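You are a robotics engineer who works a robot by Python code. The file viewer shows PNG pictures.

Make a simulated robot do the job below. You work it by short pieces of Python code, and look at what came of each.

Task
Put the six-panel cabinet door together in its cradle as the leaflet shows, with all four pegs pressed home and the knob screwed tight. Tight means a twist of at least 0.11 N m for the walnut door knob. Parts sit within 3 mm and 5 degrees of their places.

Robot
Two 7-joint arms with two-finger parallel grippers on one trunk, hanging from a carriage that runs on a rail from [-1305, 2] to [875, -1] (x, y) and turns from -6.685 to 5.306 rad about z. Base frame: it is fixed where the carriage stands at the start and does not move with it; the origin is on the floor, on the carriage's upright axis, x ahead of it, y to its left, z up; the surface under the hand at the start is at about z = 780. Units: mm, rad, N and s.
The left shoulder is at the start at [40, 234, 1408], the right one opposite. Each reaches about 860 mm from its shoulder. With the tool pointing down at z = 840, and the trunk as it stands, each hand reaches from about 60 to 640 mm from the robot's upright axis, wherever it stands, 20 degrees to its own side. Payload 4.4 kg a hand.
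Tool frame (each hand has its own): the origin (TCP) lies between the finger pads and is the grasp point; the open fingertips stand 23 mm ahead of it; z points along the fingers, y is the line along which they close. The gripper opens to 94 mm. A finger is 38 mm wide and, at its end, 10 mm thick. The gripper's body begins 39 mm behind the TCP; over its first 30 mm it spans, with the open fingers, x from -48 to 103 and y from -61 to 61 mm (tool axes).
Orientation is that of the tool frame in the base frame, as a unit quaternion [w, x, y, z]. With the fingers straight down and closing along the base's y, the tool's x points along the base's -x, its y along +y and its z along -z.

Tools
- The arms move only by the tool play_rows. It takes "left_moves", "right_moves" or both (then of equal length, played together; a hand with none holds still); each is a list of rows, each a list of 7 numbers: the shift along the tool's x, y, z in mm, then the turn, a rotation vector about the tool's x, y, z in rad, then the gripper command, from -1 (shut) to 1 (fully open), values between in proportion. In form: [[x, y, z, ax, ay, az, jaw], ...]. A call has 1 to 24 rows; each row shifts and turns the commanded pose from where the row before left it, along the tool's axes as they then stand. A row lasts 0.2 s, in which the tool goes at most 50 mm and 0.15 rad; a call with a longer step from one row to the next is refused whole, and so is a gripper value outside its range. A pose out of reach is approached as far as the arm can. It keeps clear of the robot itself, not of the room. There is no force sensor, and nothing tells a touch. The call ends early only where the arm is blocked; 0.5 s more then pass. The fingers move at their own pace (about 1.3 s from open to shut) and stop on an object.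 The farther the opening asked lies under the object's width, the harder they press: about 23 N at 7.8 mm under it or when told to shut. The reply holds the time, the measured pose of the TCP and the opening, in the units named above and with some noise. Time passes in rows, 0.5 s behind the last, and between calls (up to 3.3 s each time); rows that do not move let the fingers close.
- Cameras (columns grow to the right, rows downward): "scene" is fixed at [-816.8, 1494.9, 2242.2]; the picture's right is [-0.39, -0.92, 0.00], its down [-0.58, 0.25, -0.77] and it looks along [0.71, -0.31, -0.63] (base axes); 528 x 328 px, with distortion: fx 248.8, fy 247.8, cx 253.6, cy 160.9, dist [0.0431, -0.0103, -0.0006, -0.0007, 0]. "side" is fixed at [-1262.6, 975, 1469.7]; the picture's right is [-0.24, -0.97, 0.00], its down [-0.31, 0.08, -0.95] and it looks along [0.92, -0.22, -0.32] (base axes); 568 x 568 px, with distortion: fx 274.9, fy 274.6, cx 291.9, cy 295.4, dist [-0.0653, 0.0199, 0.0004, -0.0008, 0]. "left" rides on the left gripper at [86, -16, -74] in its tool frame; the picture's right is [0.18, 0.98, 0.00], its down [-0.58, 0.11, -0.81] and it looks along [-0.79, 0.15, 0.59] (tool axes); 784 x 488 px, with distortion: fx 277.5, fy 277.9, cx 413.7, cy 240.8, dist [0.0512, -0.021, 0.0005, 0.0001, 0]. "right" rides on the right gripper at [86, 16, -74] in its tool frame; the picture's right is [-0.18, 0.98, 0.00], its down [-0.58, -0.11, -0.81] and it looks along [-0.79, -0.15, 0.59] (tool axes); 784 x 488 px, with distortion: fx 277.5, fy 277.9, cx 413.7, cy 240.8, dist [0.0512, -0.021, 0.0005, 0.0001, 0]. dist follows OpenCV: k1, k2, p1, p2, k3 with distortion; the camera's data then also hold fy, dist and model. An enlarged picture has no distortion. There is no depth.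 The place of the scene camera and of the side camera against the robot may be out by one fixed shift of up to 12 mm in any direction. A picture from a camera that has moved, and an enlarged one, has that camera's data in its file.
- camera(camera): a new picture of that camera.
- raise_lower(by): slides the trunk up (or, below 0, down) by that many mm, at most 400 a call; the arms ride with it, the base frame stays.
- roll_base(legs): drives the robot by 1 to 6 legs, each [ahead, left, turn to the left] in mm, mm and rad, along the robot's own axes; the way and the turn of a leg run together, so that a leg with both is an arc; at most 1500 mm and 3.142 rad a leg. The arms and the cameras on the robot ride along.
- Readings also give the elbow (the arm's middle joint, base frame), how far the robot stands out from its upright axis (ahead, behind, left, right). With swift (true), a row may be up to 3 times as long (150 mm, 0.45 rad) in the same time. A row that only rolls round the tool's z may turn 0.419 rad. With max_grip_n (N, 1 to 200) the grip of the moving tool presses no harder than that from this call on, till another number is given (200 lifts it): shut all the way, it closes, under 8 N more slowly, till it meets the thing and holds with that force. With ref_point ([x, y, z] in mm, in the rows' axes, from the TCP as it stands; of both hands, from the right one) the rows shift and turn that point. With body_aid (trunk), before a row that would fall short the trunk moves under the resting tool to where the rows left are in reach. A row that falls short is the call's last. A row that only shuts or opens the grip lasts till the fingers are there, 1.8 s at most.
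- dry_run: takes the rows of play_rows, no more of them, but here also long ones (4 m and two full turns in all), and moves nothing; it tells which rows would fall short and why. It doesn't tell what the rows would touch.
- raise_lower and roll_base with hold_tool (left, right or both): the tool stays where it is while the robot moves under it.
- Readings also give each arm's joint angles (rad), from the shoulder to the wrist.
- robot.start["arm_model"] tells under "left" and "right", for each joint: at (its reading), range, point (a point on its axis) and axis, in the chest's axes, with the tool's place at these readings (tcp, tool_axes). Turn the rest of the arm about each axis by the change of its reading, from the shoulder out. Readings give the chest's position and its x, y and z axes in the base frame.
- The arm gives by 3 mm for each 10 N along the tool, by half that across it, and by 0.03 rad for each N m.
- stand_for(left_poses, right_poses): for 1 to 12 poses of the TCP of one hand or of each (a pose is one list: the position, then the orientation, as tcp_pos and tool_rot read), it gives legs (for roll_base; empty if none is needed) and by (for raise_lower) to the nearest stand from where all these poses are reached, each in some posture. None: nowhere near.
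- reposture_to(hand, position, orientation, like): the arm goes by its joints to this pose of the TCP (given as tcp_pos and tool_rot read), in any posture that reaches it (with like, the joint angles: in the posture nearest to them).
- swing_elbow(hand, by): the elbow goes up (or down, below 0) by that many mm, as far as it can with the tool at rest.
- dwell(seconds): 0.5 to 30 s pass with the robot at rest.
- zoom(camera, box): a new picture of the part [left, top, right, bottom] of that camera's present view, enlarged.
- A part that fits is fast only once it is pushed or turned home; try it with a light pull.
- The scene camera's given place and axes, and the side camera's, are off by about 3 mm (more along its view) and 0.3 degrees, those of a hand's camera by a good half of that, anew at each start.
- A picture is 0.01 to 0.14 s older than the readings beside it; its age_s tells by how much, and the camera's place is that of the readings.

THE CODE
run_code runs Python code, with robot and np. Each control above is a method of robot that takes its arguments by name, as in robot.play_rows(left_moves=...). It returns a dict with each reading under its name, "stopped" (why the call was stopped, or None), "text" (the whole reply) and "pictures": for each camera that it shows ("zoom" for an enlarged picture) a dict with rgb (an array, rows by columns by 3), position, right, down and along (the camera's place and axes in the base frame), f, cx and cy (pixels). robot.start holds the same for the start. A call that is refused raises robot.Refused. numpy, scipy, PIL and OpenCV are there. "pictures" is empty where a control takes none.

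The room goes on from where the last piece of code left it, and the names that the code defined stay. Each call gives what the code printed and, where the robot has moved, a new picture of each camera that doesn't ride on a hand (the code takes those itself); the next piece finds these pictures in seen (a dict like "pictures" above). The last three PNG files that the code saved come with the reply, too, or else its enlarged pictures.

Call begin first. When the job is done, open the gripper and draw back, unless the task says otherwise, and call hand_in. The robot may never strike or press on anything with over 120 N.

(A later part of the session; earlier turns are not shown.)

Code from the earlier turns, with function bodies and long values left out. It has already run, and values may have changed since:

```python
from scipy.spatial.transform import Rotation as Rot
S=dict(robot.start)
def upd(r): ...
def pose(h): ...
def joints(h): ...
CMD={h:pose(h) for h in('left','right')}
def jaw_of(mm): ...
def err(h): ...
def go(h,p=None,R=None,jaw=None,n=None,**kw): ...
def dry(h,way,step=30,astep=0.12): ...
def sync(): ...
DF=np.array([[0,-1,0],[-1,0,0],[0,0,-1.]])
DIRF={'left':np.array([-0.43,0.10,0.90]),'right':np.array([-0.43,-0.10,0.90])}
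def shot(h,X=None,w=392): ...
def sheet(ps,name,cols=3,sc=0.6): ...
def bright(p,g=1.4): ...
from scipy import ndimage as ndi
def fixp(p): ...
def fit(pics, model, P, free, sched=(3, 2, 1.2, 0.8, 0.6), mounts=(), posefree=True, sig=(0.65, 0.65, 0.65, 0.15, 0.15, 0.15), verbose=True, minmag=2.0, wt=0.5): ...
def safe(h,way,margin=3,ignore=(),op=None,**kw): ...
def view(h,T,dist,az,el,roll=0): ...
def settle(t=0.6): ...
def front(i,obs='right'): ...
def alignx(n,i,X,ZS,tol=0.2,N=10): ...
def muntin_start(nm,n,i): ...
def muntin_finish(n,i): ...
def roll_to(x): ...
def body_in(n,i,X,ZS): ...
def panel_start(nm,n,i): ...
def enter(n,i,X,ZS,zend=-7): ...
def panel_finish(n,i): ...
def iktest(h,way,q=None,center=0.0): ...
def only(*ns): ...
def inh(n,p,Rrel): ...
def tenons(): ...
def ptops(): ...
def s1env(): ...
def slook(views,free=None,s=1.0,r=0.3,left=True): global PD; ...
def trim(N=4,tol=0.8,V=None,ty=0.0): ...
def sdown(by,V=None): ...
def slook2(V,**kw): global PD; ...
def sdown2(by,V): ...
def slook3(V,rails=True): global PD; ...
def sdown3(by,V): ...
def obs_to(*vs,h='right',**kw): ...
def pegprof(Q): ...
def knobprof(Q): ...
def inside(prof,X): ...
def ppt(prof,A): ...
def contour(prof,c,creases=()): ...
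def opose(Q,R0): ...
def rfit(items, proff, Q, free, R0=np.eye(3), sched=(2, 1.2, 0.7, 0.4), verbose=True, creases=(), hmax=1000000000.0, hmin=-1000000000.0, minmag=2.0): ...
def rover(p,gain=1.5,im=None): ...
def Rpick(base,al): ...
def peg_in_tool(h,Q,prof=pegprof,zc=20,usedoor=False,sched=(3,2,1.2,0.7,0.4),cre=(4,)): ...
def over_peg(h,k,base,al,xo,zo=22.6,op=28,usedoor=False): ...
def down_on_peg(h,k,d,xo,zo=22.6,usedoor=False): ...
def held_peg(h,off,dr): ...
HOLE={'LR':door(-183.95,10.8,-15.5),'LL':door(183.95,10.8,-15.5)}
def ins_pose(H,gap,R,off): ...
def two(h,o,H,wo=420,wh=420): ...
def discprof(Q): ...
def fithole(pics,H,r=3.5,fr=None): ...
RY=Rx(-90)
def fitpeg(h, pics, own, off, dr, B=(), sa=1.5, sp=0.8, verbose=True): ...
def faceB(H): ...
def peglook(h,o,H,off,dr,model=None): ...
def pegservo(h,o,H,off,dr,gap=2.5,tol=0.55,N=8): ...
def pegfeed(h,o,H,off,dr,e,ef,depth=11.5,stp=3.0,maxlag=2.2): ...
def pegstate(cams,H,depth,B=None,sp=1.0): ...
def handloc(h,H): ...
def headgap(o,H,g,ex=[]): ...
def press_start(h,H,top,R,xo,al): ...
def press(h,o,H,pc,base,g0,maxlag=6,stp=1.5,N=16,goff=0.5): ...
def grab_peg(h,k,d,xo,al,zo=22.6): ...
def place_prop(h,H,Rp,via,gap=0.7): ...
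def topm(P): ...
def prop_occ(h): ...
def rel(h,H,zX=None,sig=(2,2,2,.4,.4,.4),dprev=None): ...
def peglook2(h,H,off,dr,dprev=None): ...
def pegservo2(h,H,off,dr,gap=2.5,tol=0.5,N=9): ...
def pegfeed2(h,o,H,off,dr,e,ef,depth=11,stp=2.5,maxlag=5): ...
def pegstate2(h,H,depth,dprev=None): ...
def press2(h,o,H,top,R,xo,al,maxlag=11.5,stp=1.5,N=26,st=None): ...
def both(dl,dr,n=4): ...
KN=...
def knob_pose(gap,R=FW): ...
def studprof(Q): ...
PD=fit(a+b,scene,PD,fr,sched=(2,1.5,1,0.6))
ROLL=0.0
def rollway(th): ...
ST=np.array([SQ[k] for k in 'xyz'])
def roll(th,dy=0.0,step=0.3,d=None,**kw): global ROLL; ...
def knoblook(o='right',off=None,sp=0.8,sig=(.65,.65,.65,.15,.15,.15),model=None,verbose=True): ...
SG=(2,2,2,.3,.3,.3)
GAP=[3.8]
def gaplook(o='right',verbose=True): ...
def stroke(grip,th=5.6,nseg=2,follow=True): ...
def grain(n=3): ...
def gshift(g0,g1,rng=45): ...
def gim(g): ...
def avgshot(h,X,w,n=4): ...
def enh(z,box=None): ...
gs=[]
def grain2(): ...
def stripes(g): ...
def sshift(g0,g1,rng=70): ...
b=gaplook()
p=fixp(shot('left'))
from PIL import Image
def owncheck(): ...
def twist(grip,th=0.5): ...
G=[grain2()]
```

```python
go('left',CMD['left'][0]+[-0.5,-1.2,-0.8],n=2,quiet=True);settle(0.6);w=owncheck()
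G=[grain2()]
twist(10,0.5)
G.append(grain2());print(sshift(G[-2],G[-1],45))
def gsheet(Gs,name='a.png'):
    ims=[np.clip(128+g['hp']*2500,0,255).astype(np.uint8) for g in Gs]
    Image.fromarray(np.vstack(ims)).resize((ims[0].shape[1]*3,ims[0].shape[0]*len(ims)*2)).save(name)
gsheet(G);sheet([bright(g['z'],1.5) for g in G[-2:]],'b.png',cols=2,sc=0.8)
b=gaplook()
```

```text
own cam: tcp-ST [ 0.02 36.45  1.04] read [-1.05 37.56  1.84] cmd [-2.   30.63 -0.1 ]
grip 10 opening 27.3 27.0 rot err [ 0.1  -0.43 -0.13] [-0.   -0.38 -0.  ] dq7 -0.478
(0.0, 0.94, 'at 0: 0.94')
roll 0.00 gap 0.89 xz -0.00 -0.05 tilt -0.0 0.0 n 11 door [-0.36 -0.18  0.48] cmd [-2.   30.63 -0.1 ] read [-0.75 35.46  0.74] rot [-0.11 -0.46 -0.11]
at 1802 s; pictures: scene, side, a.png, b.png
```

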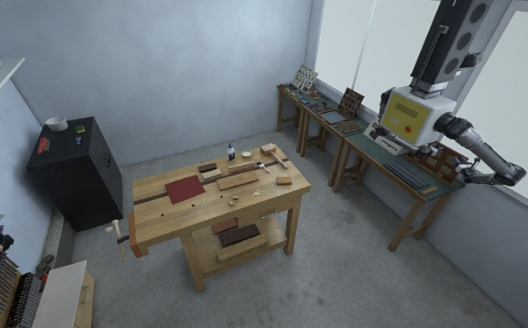

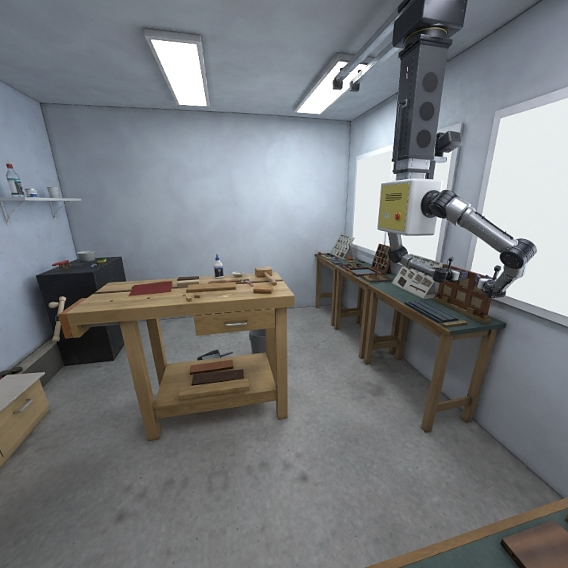

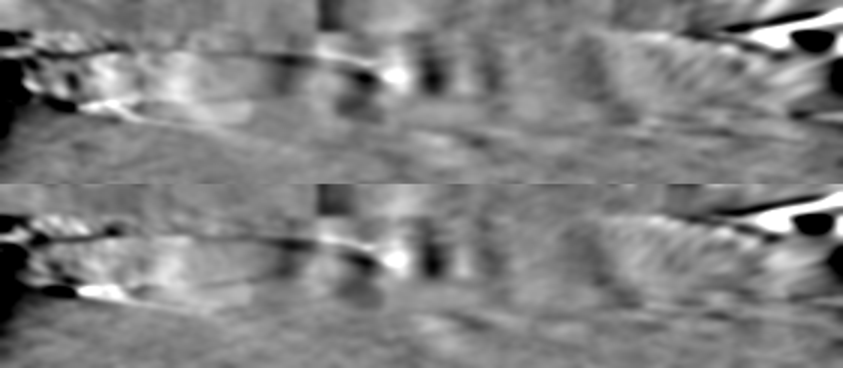

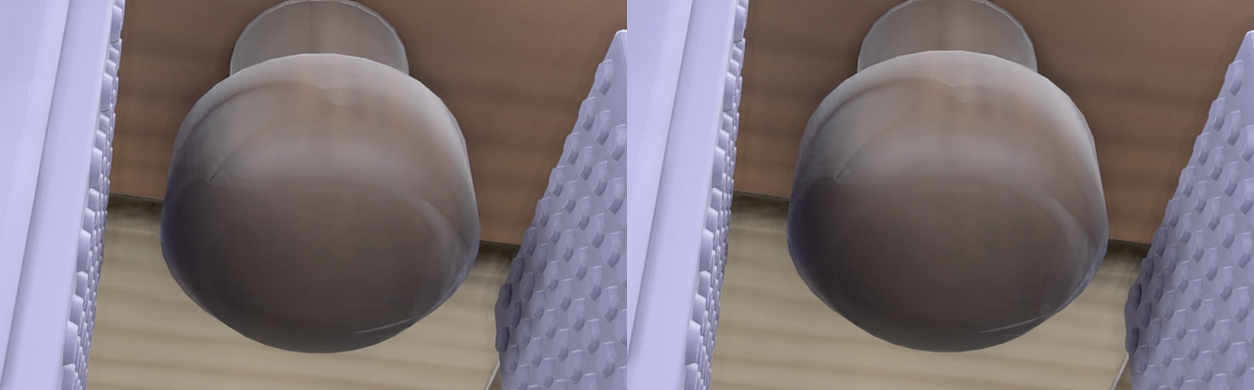

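```python
def rollerr(n=6):
    v=[];q=[]
    for i in range(n):
        upd(robot.camera(camera='left'));v.append(err('left')[1]);q.append(joints('left'))
    return np.mean(v,0),np.std(v,0),np.mean(q,0)
def camroll():
    w=fixp(shot('left',ST,600));fit([w],topm,PD,{},sched=(2.5,1.5,1,0.7),verbose=False,sig=SG);fixp(w)
    return np.degrees(Rot.from_matrix(w['Rte']@CMD['left'][1].T).as_rotvec())
np.set_printoptions(precision=3,suppress=True)
roll(-0.25-ROLL);settle(0.5);roll(0.5,step=0.08);print('free',rollerr(),camroll())
roll(-0.25-ROLL);settle(0.5)
go('left',jaw=jaw_of(31),n=2,quiet=True);settle(0.5);go('left',jaw=-1,n=3,quiet=True,max_grip_n=16);settle(1.2);print('opening',S['left_opening'])
roll(0.5,step=0.08);print('first',err('left')[1]);print('grip16',rollerr(),camroll(),S['left_opening'])
go('left',jaw=jaw_of(42),n=3,quiet=True);settle(0.8);print('released',rollerr(),camroll())
G.append(grain2());print(sshift(G[-2],G[-1],45))
gsheet(G);sheet([bright(g['z'],1.5) for g in G[-2:]],'b.png',cols=2,sc=0.8)
b=gaplook()
```

```text
free (array([ 0.014, -0.267, -0.114]), array([0., 0., 0.]), array([ 0.38 ,  0.278, -1.311,  1.536, -1.189, -1.232, -1.634])) [ 0.404 -0.303 -0.183]
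opening 27.0
first [ 0.128 -0.154 -0.099]
grip16 (array([ 0.128, -0.154, -0.099]), array([0., 0., 0.]), array([ 0.387,  0.279, -1.316,  1.541, -1.178, -1.239, -1.635])) [ 0.468  0.043 -0.188] 27.2
released (array([ 0.242, -0.267, -0.085]), array([0., 0., 0.]), array([ 0.387,  0.279, -1.316,  1.541, -1.178, -1.237, -1.635])) [ 0.595 -0.317 -0.164]
(7.0, 0.89, 'at 0: -0.46')
roll 0.00 gap 0.96 xz -0.01 -0.13 tilt -0.1 -0.0 n 11 door [ 0.042 -0.296  0.382] cmd [-2.    30.626 -0.1  ] read [-0.652 36.46   1.741] rot [-0.    -0.229 -0.   ]
at 1815 s; pictures: scene, side, a.png, b.png
```

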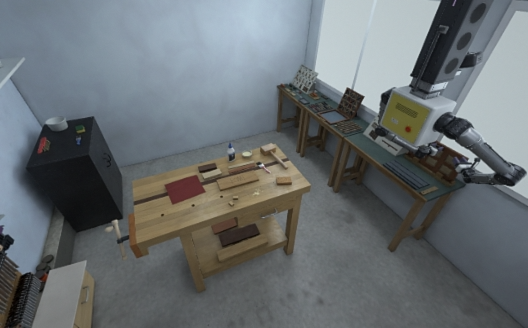

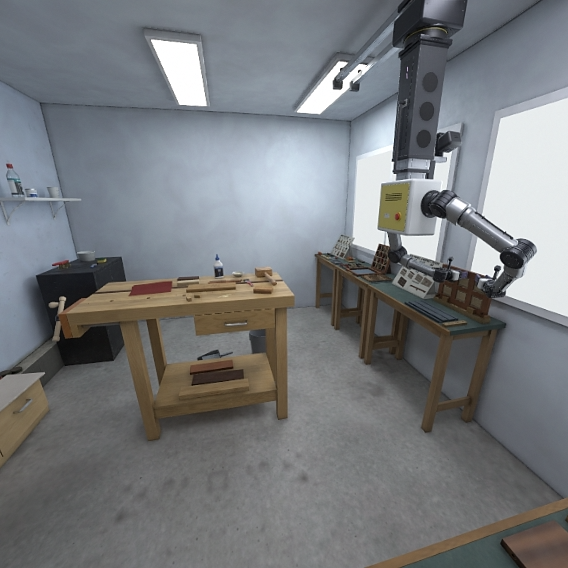

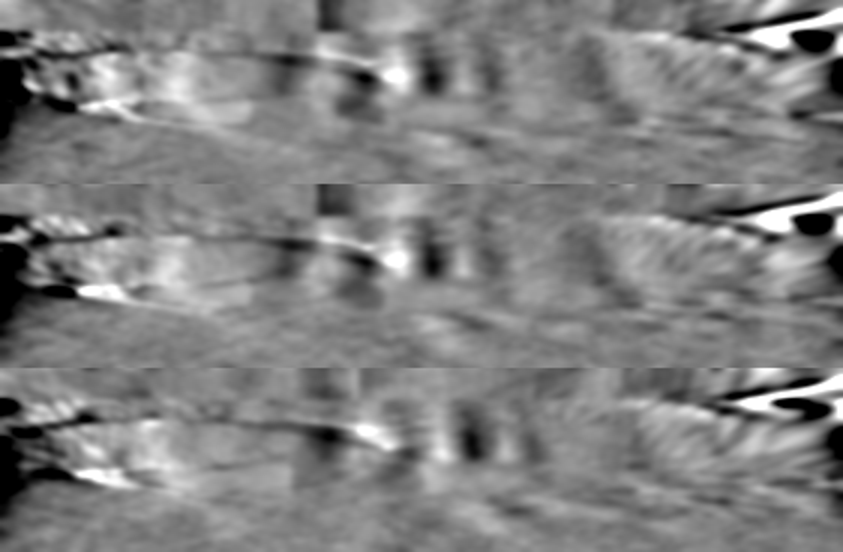

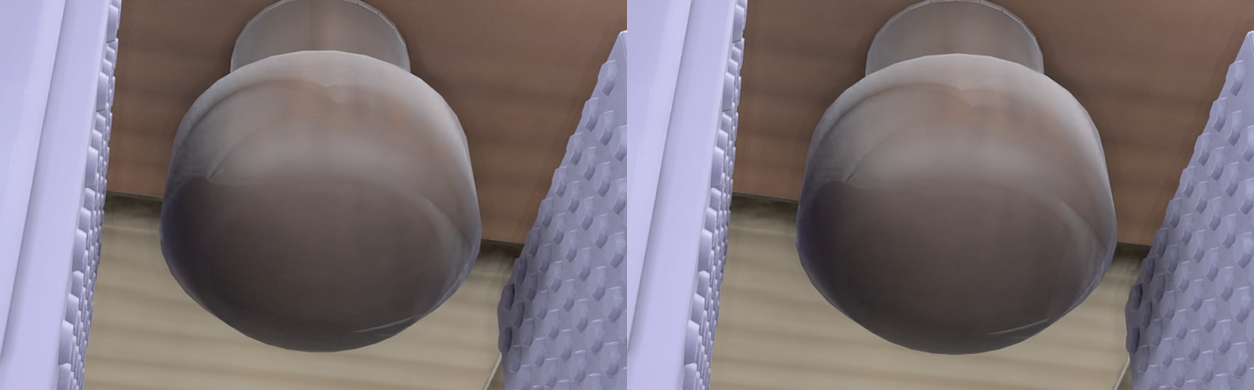

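```python
def twist2(grip,th=0.5):
    roll(-th/2-ROLL);settle(0.5)
    go('left',jaw=jaw_of(31),n=2,quiet=True);settle(0.5);go('left',jaw=-1,n=3,quiet=True,max_grip_n=grip);settle(1.2);op=S['left_opening']
    roll(th,step=0.08);a=np.mean([camroll() for i in range(3)],0);e0=err('left')[1]
    go('left',jaw=jaw_of(42),n=3,quiet=True);settle(0.8);b=np.mean([camroll() for i in range(3)],0);e1=err('left')[1]
    print('grip',grip,'opening',op,'cam lag',a-b,'read lag',e0-e1,'torque ~ %.2f N m'%(np.radians((a-b)[1])/0.03))
    G.append(grain2());print('knob turned',sshift(G[-2],G[-1],45))
twist2(20)
gsheet(G);sheet([bright(g['z'],1.5) for g in G[-2:]],'b.png',cols=2,sc=0.8)
b=gaplook();Image.fromarray(bright(b[1],1.5)).save('c.png')
```

```text
grip 20 opening 26.9 cam lag [-0.075  0.268 -0.079] read lag [ 0.014  0.114 -0.114] torque ~ 0.16 N m
knob turned (-0.5, 0.96, 'at 0: 0.95')
roll 0.00 gap 1.07 xz 0.00 0.01 tilt 0.0 -0.0 n 11 door [-0.003 -0.298  0.511] cmd [-2.    30.626 -0.1  ] read [-1.452 36.26   1.141] rot [ 0.115 -0.688 -0.115]
at 1826 s; pictures: scene, side, a.png, b.png, c.png
```

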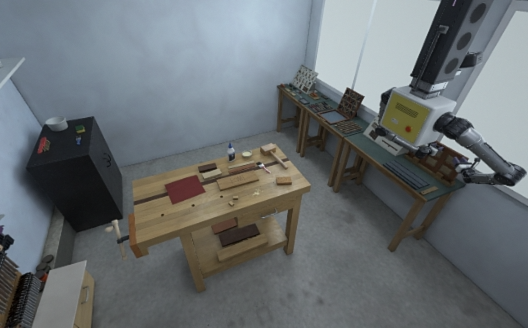

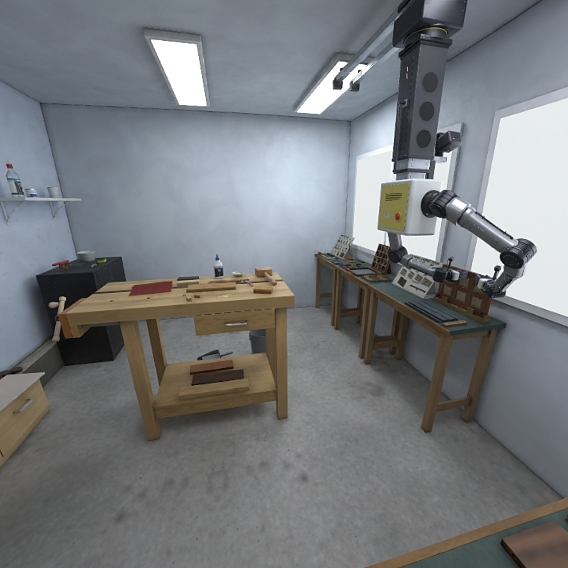

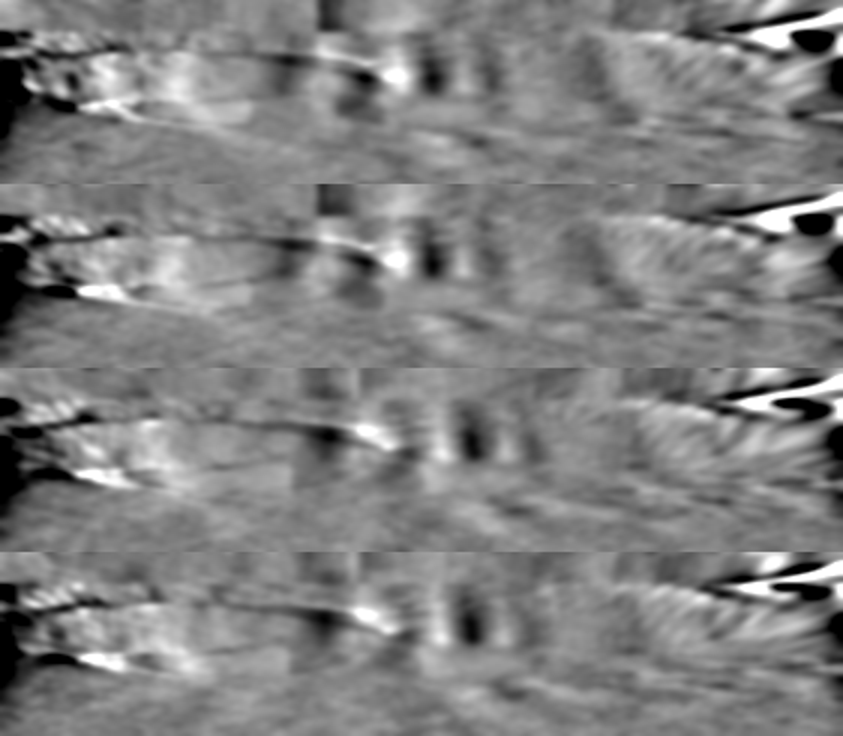

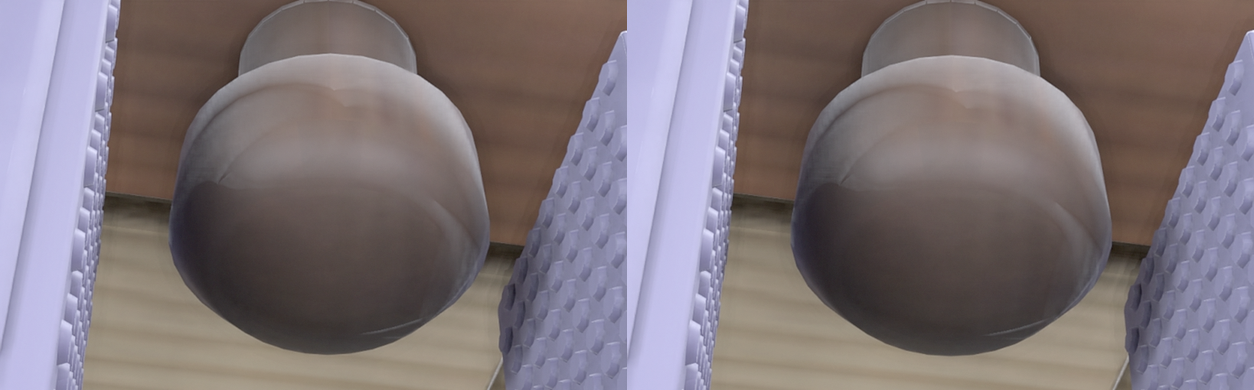

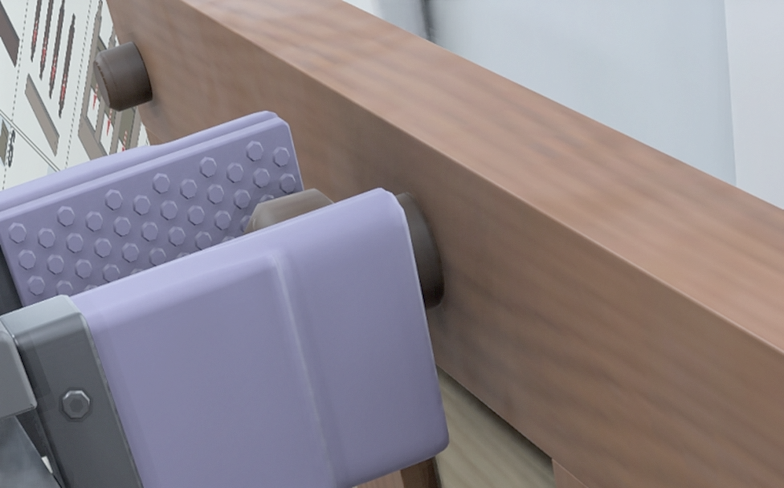

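```python
go('left',CMD['left'][0]+[0.3,-5,-0.6],n=3,quiet=True);settle(0.8);w=owncheck()
G2=[grain2()]
def twist3(grip,th=0.6,step=0.05):
    roll(-th/2-ROLL);settle(0.5);w=owncheck()
    go('left',jaw=jaw_of(31),n=2,quiet=True);settle(0.5);go('left',jaw=-1,n=3,quiet=True,max_grip_n=grip);settle(1.2);op=S['left_opening']
    roll(th,step=step);a=np.mean([camroll() for i in range(3)],0);e0=err('left')[1];op2=S['left_opening']
    z=shot('left',ST+[0,20,0],200)
    go('left',jaw=jaw_of(42),n=3,quiet=True);settle(0.8);b=np.mean([camroll() for i in range(3)],0);e1=err('left')[1]
    print('grip',grip,'opening',op,op2,'cam lag',a-b,'read lag',e0-e1,'torque ~ %.2f N m'%(np.radians((a-b)[1])/0.03))
    G2.append(grain2());print('knob turned',sshift(G2[-2],G2[-1],45));return z
z=twist3(200)
gsheet(G2);sheet([bright(g['z'],1.5) for g in G2[-2:]],'b.png',cols=2,sc=0.8)
Image.fromarray(bright(z,1.5)).save('c.png')
```

```text
own cam: tcp-ST [ 0.254 31.633 -0.678] read [-0.652 31.76  -0.259] cmd [-1.7   25.626 -0.7  ]
own cam: tcp-ST [-0.232 32.006  0.016] read [-0.052 31.96   1.741] cmd [-1.7   25.626 -0.7  ]
grip 200 opening 27.3 26.9 cam lag [-0.423  0.245 -0.005] read lag [0. 0. 0.] torque ~ 0.14 N m
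knob turned (0.5, 0.97, 'at 0: 0.96')
at 1839 s; pictures: scene, side, a.png, b.png, c.png
```

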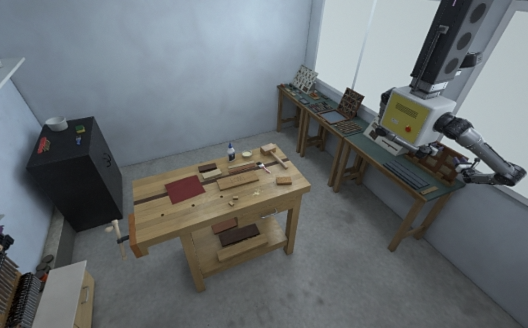

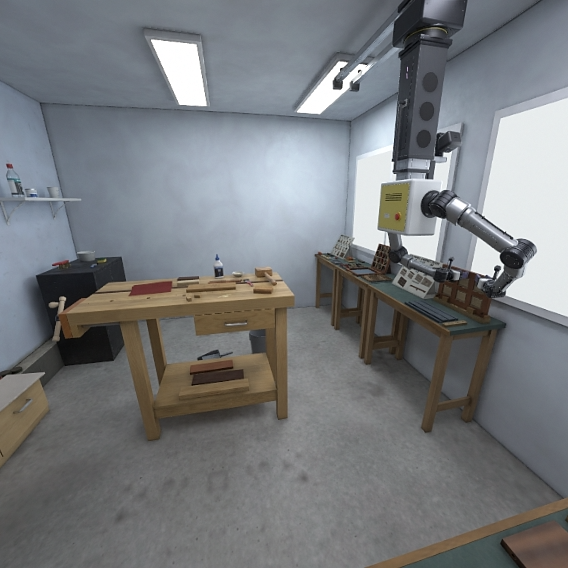

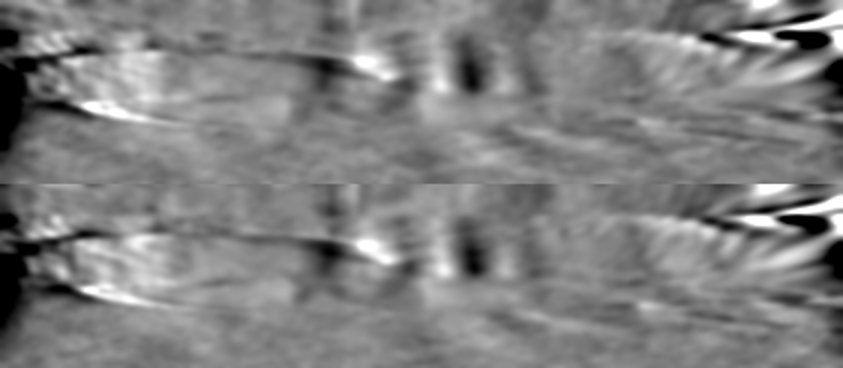

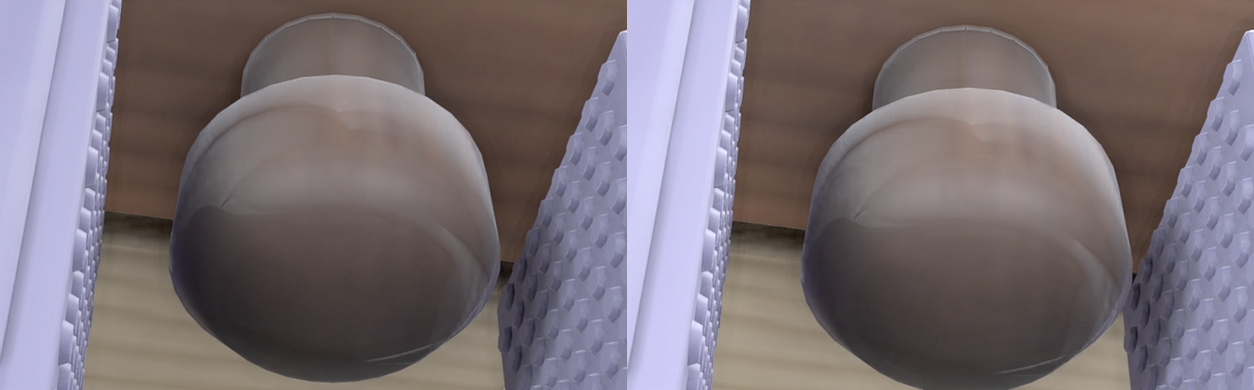

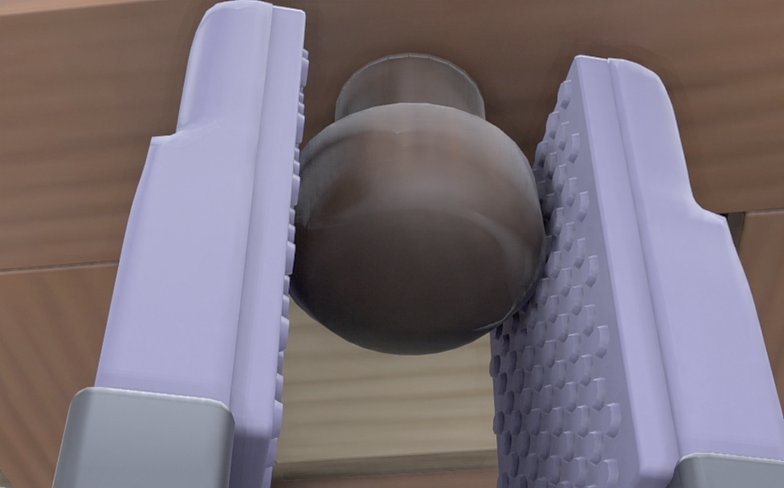

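```python
go('left',jaw=jaw_of(50),n=2,quiet=True);settle(0.6)
go('left',CMD['left'][0]+[0,40,0],n=5,quiet=True)
safe('left',[(CMD['left'][0]+[0,60,0],CMD['left'][1])],quiet=True);settle(0.6)
print(pose('left'),pose('right'))
a=shot('right',ST+[0,8,0],131);l=shot('left')
Image.fromarray(bright(a,1.5)).save('a.png');Image.fromarray(bright(l,1.3)).save('b.png')
print(HOLE)
```

```text
check left ikerr 0.0 q [ 0.241  0.315 -1.363  1.691 -1.299 -1.346 -1.435] {}
(array([ 113.6, -376.2, 1034. ]), array([[-0.006, -1.   , -0.   ],
       [ 0.002, -0.   , -1.   ],
       [ 1.   , -0.006,  0.002]])) (array([ -81.7, -431.7, 1060.7]), array([[-0.113, -0.424,  0.898],
       [ 0.053, -0.905, -0.421],
       [ 0.992, -0.   ,  0.124]]))
{'LR': array([ -69.442, -506.148,  834.01 ]), 'LL': array([ 298.55 , -506.41 ,  833.862]), 'UR': array([ -69.631, -505.832, 1033.681]), 'UL': array([ 298.449, -507.452, 1033.374])}
at 1843 s; pictures: scene, side, a.png, b.png
```

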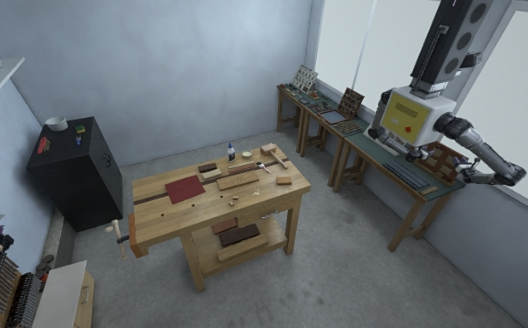

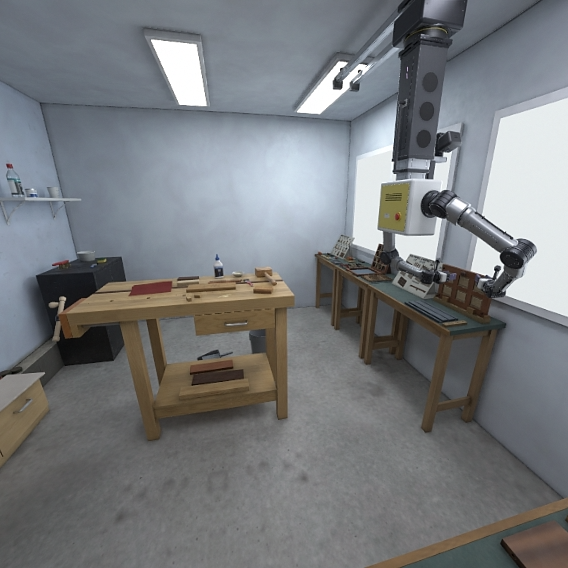

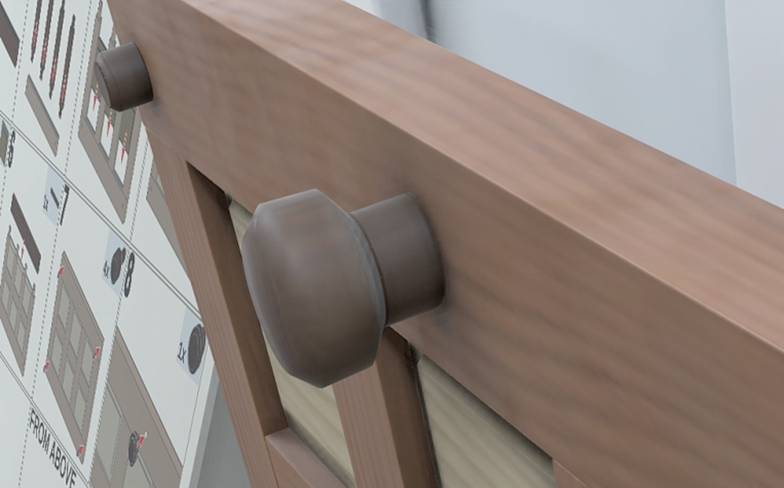

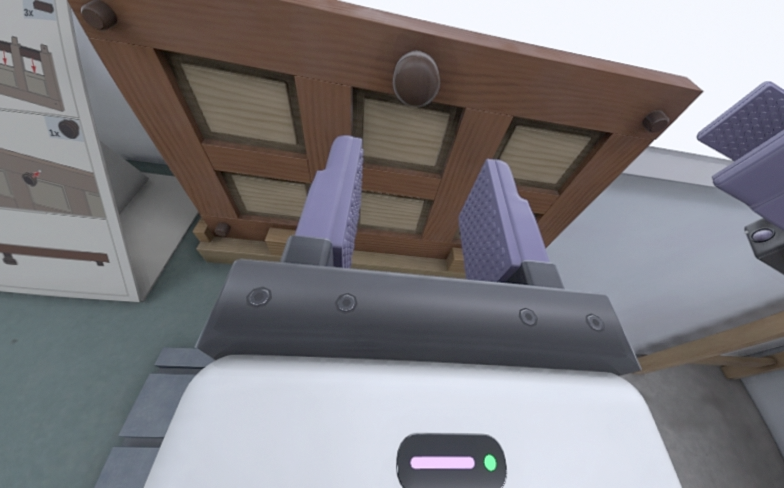

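```python
GAP[0]=0.3
b=gaplook()
ps=[fixp(shot(c,ST+[0,0,-10],420)) for c in('left','right')];zs=[fixp(shot(c,ST+[0,10,0],131)) for c in('left','right')]
fit(ps+zs,topm,PD,{},sched=(2.5,1.5,1,0.6),verbose=False,sig=(3,3,3,.5,.5,.5))
Q=dict(KN,x=ST[0],y=ST[1]+0.3,z=ST[2],a=0,b=0,c=0)
Q=rfit([(p,faceB(ST-[0,0.6,0])) for p in zs],knobprof,Q,dict(x=0.5,y=1.5,z=0.5,a=2,c=2),R0=RY,sched=(1.5,1,0.6,0.4),minmag=1.2,verbose=False)
print('knob',np.array([Q[k] for k in 'xyz'])-ST,Q['a'],Q['c'])
CMD['right']=pose('right')
safe('right',[(CMD['right'][0]+[-40,70,10],CMD['right'][1])],quiet=True);settle(0.6)
print(pose('right'))
C=np.array([114,-507,935.])
for d,az,el in[(330,0,30)]:
    v=view('left',C,d,az,el);print(v, dry('left',[v])['text'][:200])
print(DF,DIRF)
```

```text
roll 0.00 gap 0.15 xz 0.01 0.25 tilt 0.1 0.0 n 51 door [ 0.177 -0.433  0.218] cmd [ -1.7   125.626  -0.7  ] read [ -0.652 131.06   -4.159] rot [-0.115 -0.344  0.   ]
knob [ 0.178  0.102 -0.017] -0.3091213362591268 0.4303993380202276
check right ikerr 0.0 q [ 0.718  1.035 -1.779  1.717 -2.453 -0.911  0.082] {}
(array([-119.8, -361.7, 1071.5]), array([[-0.113, -0.424,  0.898],
       [ 0.053, -0.905, -0.421],
       [ 0.992, -0.   ,  0.124]]))
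(array([ 130.919, -290.413, 1009.715]), array([[ 0.   , -1.   ,  0.   ],
       [-0.087,  0.   , -0.996],
       [ 0.996,  0.   , -0.087]])) every row is in reach
[[ 0. -1.  0.]
 [-1.  0.  0.]
 [ 0.  0. -1.]] {'left': array([-0.429,  0.1  ,  0.898]), 'right': array([-0.429, -0.1  ,  0.898])}
at 1845 s; pictures: scene, side, 3992_zoom.png, 3993_zoom.png, 3994_zoom.png
```

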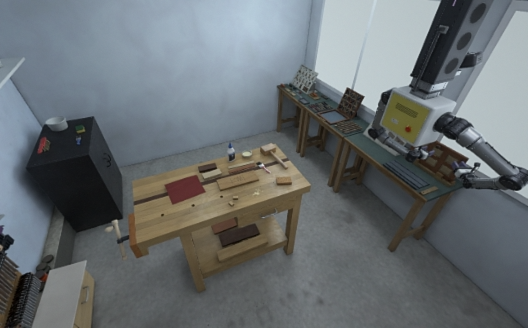

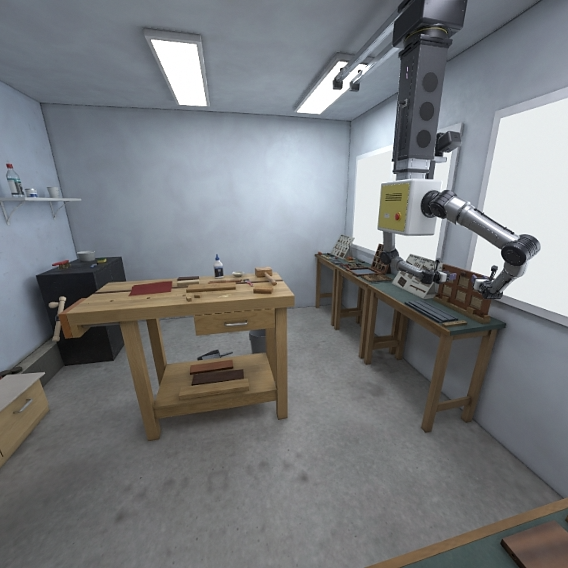

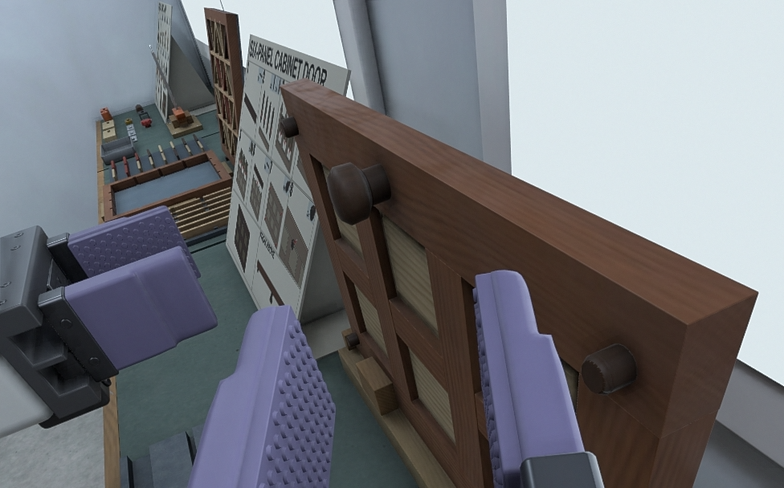

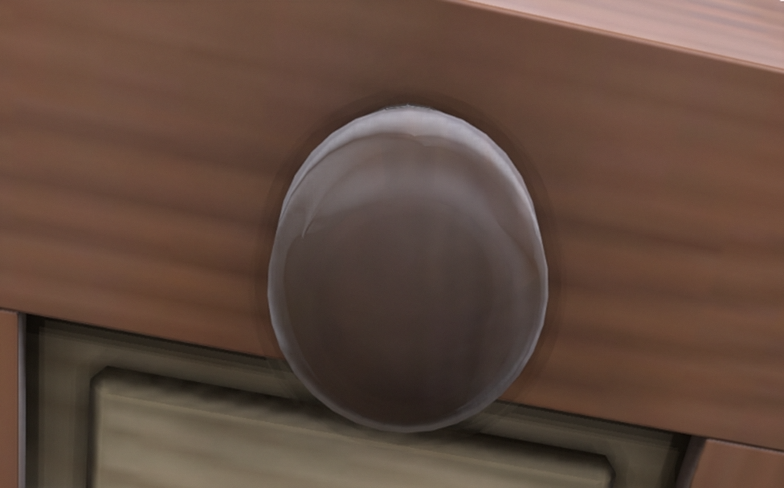

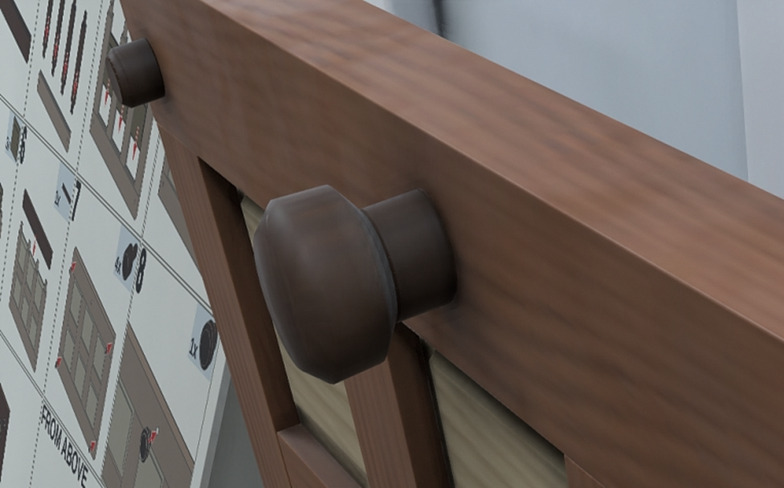

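```python
obs_to(view('left',C,330,0,28),h='left')
go('left',jaw=1,n=4,quiet=True);settle(0.8)
l=shot('left',C,480);Image.fromarray(bright(l,1.3)).save('a.png')
ZS=[]
for k in HOLE:
    try:
        print(k,end=' ');Q,top,zs=pegstate(['left'],HOLE[k],18.2);ZS.append(zs[0])
    except Exception as e: print(k,'ERR',e)
sheet([bright(z,1.5) for z in ZS],'b.png',cols=2,sc=0.8)
l=shot('left');Image.fromarray(bright(l,1.3)).save('c.png')
```

```text
check left ikerr 0.0 q [ 0.085  0.367 -1.435  1.725 -1.41  -1.43  -1.379] {}
LR LR ERR need at least one array to concatenate
LL head gap 0.06 top [-0.201 11.073  0.173] tilt 0.4 0.3 n [14]
UR head gap 0.53 top [ 0.567 11.534  0.426] tilt 1.0 -1.3 n [57]
UL UL ERR need at least one array to concatenate
at 1849 s; pictures: scene, side, a.png, b.png, c.png
```

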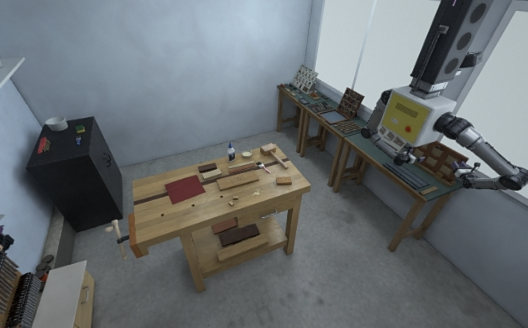

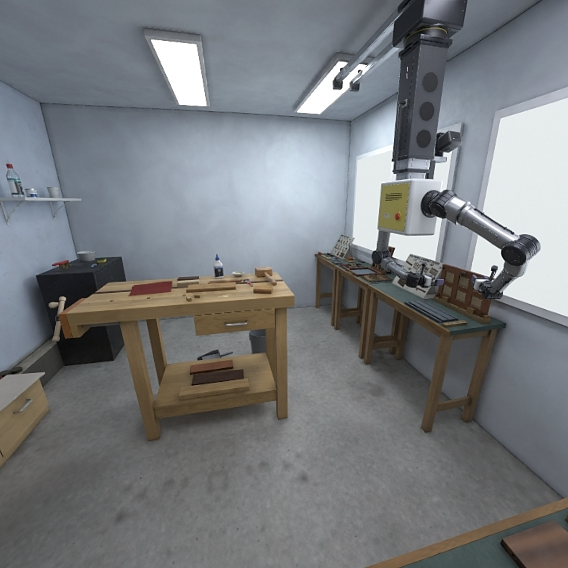

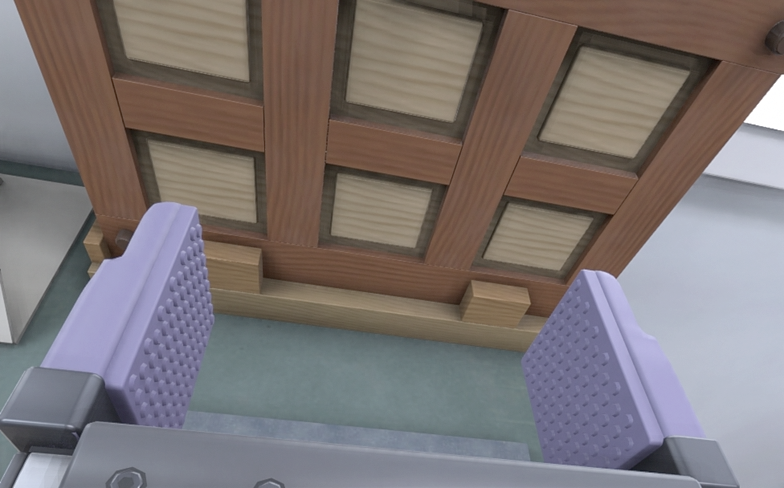

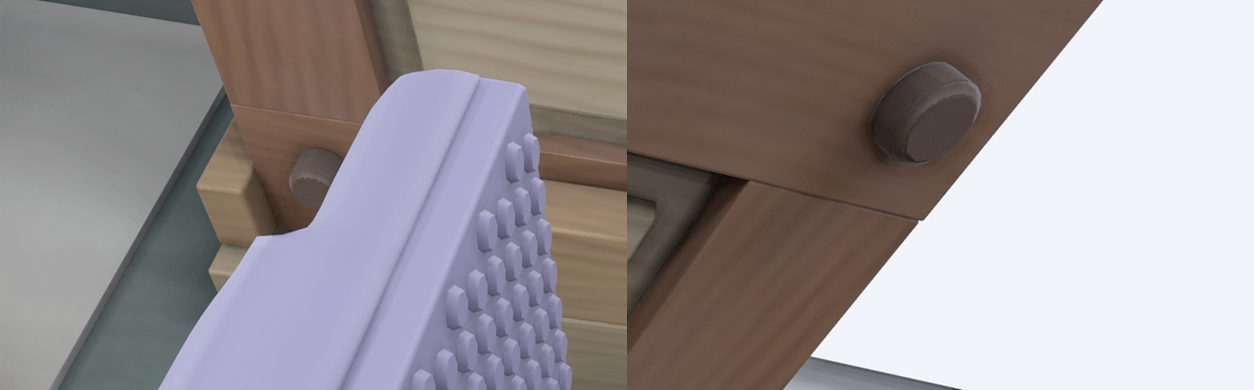

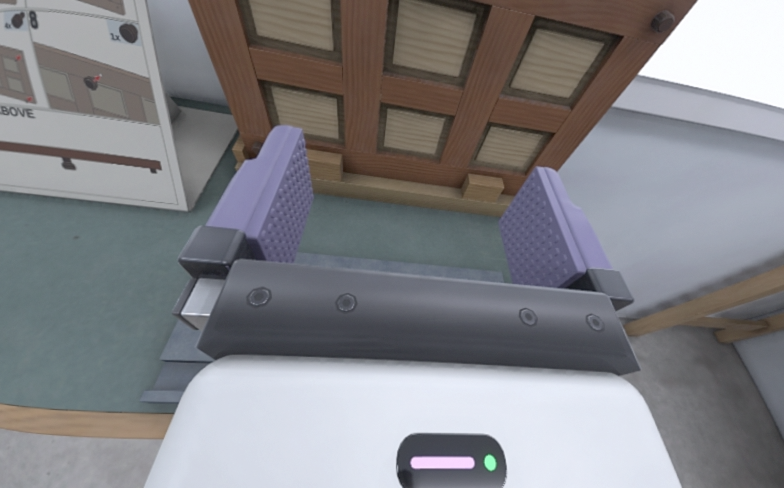

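```python
go('left',jaw=jaw_of(8),n=4,quiet=True);settle(0.8)
obs_to(view('left',C+[0,0,-10],330,0,8),h='left')
l=shot('left');Image.fromarray(bright(l,1.3)).save('c.png')
ZS=[]
for k in ['UL','UR','LL','LR']:
    try:
        print(k,end=' ');Q,top,zs=pegstate(['left'],HOLE[k],18.2);ZS.append(zs[0])
    except Exception as e: print(k,'ERR',e)
sheet([bright(z,1.5) for z in ZS],'b.png',cols=2,sc=0.8);print(pose('left'))
```

```text
check left ikerr 0.0 q [ 0.108  0.16  -1.506  1.049 -1.737 -1.65  -0.894] {}
UL UL ERR need at least one array to concatenate
UR head gap -0.35 top [-0.089 10.662 -0.321] tilt -0.6 0.3 n [22]
LL head gap 0.05 top [-0.325 11.057  0.529] tilt 1.2 0.5 n [44]
LR head gap 0.54 top [ 0.148 11.556  0.136] tilt 0.7 -0.3 n [28]
(array([ 129. , -280.6,  915. ]), array([[ 0.004, -1.   , -0.001],
       [ 0.297,  0.003, -0.955],
       [ 0.955,  0.004,  0.297]]))
at 1854 s; pictures: scene, side, c.png, b.png
```

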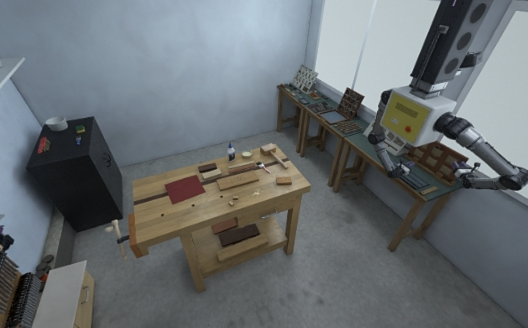

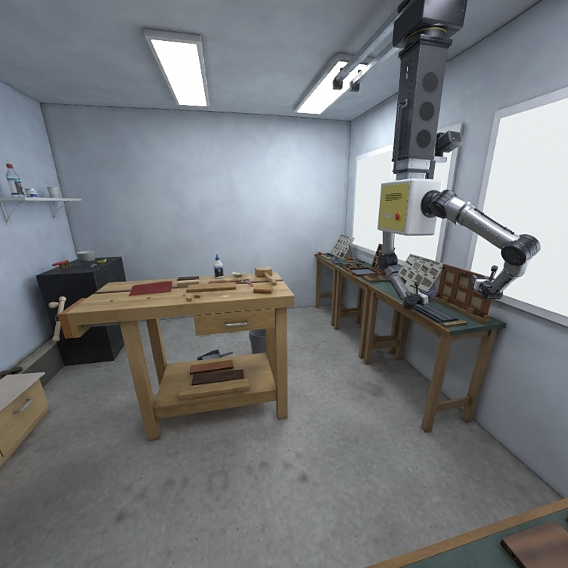

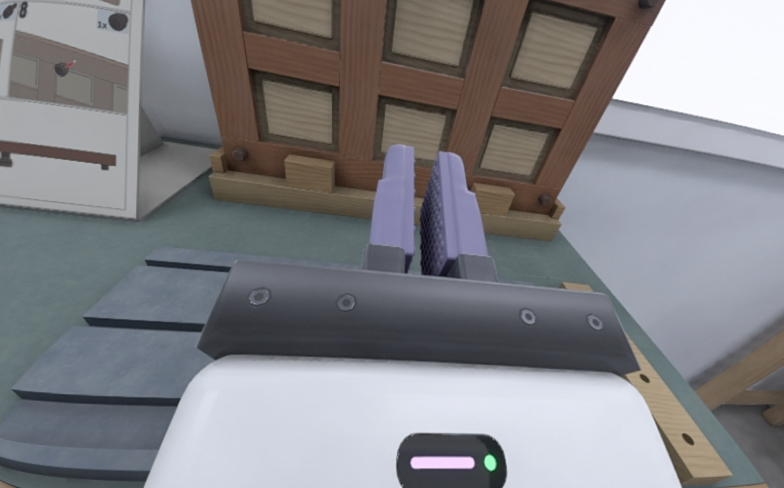

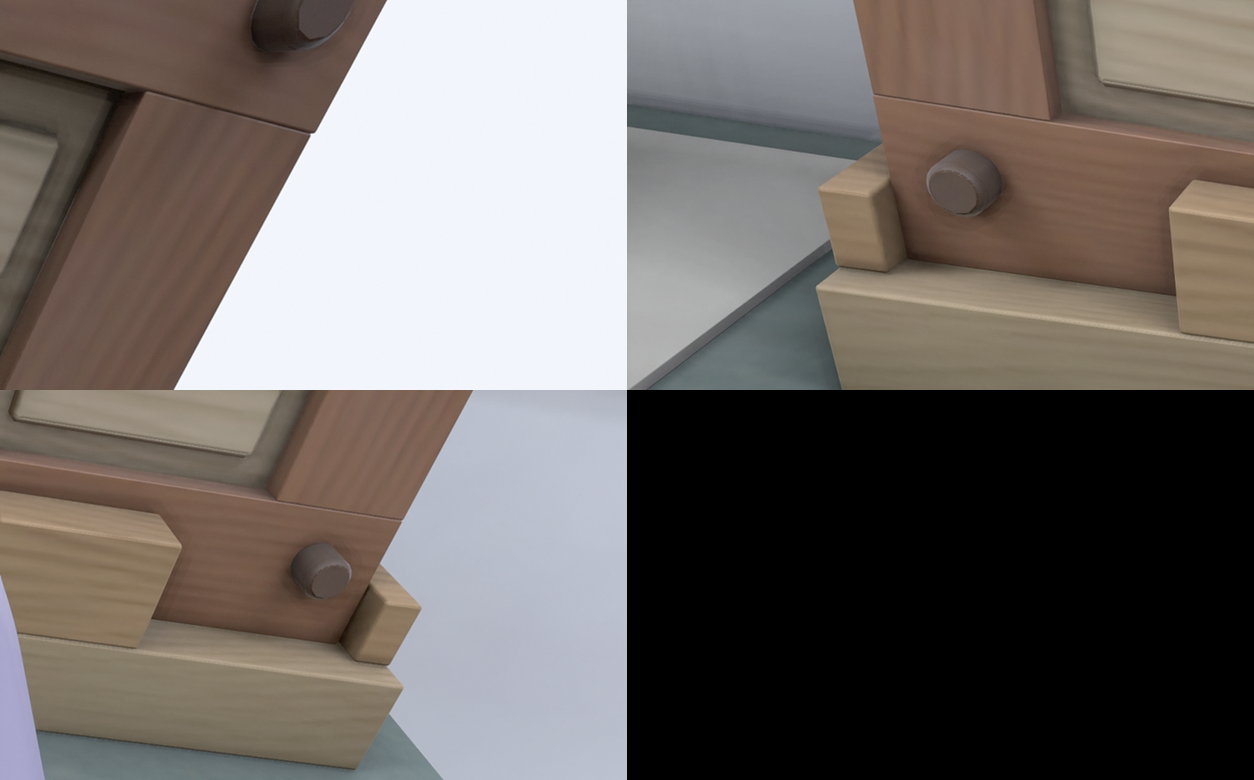

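```python
safe('left',[(CMD['left'][0]+[0,15,125],CMD['left'][1])],quiet=True);settle(0.7)
l=shot('left');Image.fromarray(bright(l,1.3)).save('c.png')
ZS=[]
for k in ['UL','UR']:
    try:
        print(k,end=' ');Q,top,zs=pegstate(['left'],HOLE[k],18.2);ZS.append(zs[0])
    except Exception as e: print(k,'ERR',e)
sheet([bright(z,1.5) for z in ZS],'b.png',cols=2,sc=0.8);print(pose('left'))
z=robot.zoom(camera='left',box=[0,0,300,187])['pictures']['zoom'];Image.fromarray(z['rgb']).save('a.png')
```

```text
check left ikerr 0.0 q [ 0.088  0.355 -1.495  1.659 -1.759 -1.571 -1.301] {}
UL head gap -0.20 top [-0.165 10.817 -0.19 ] tilt -0.2 0.1 n [57]
UR head gap 0.11 top [ 0.198 11.126  0.339] tilt 0.7 -0.6 n [54]
(array([ 130. , -265.8, 1038. ]), array([[ 0.005, -1.   , -0.   ],
       [ 0.298,  0.002, -0.955],
       [ 0.955,  0.005,  0.298]]))
at 1856 s; pictures: scene, side, c.png, b.png, a.png
```

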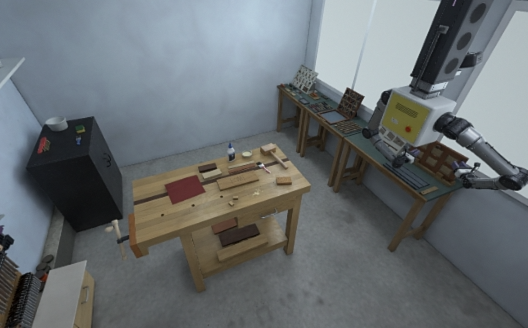

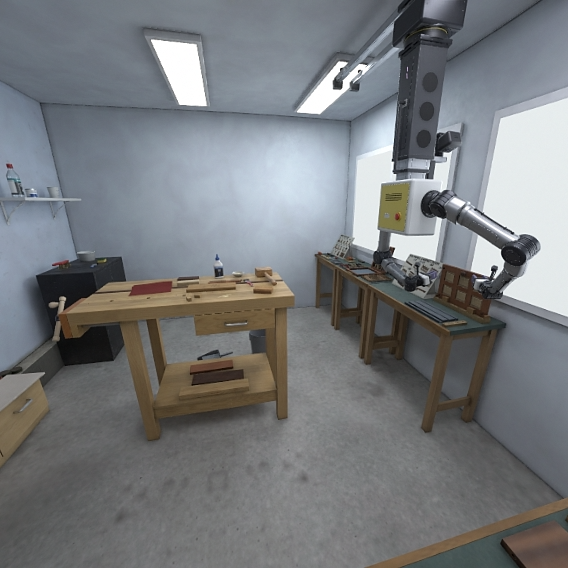

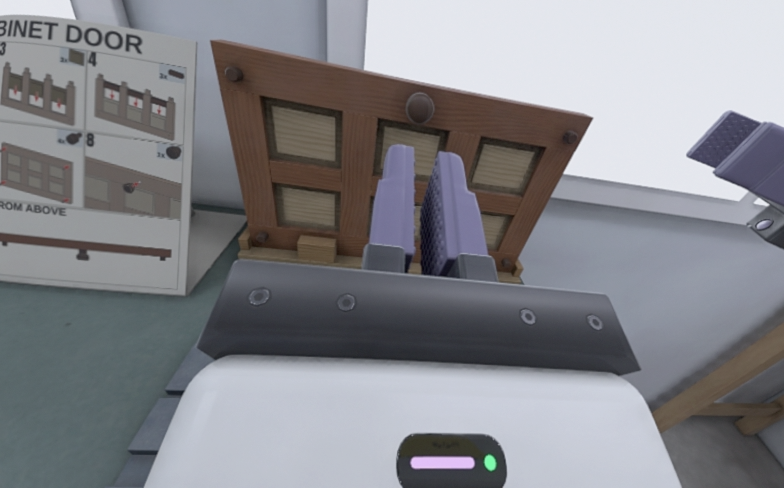

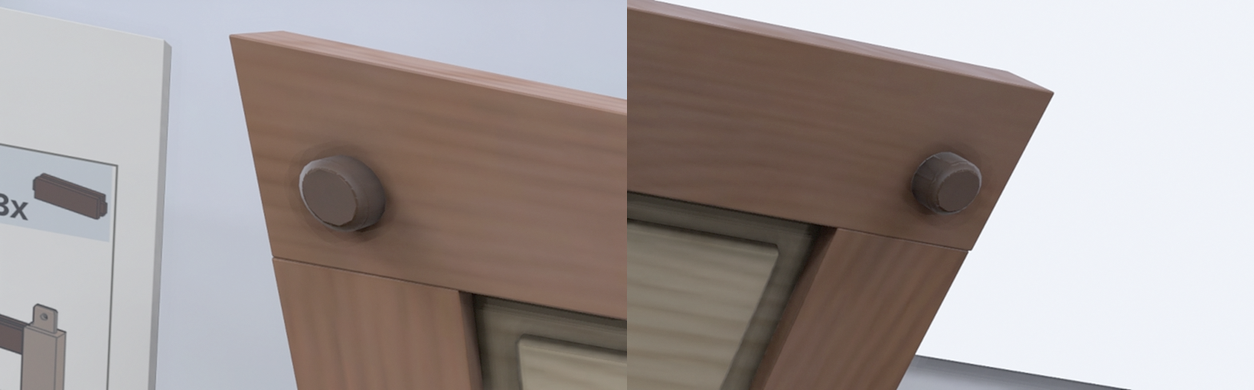

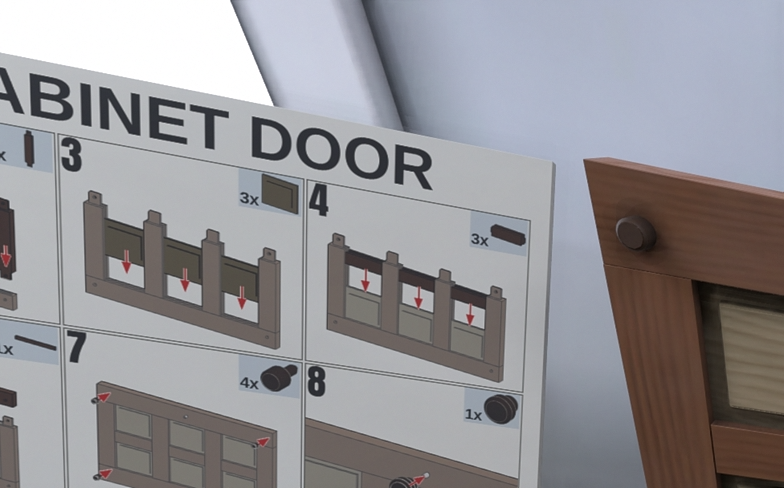

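```python
sync()
safe('right',[(CMD['right'][0]+[-30,70,50],CMD['right'][1])],quiet=True)
go('right',jaw=1,n=4,quiet=True)
safe('left',[(CMD['left'][0]+[0,0,20],CMD['left'][1])],quiet=True)
go('left',jaw=1,n=4,quiet=True);settle(3)
print(pose('left')[0],pose('right')[0],S['left_opening'],S['right_opening'])
l=shot('left',C+[0,0,20],440);Image.fromarray(bright(l,1.3)).save('a.png')
r=shot('right');Image.fromarray(bright(r,1.3)).save('b.png')
z=robot.zoom(camera='side',box=[370,220,530,380])['pictures']['zoom'];Image.fromarray(z['rgb']).save('c.png')
```

```text
check right ikerr 0.0 q [ 0.679  1.255 -1.799  1.972 -2.48  -0.9    0.008] {}
check left ikerr 0.0 q [ 0.113  0.371 -1.513  1.73  -1.743 -1.574 -1.354] {}
[ 131.1 -265.8 1057.7] [-154.  -292.3 1121.1] 94.0 94.1
at 1865 s; pictures: scene, side, a.png, b.png, c.png
```

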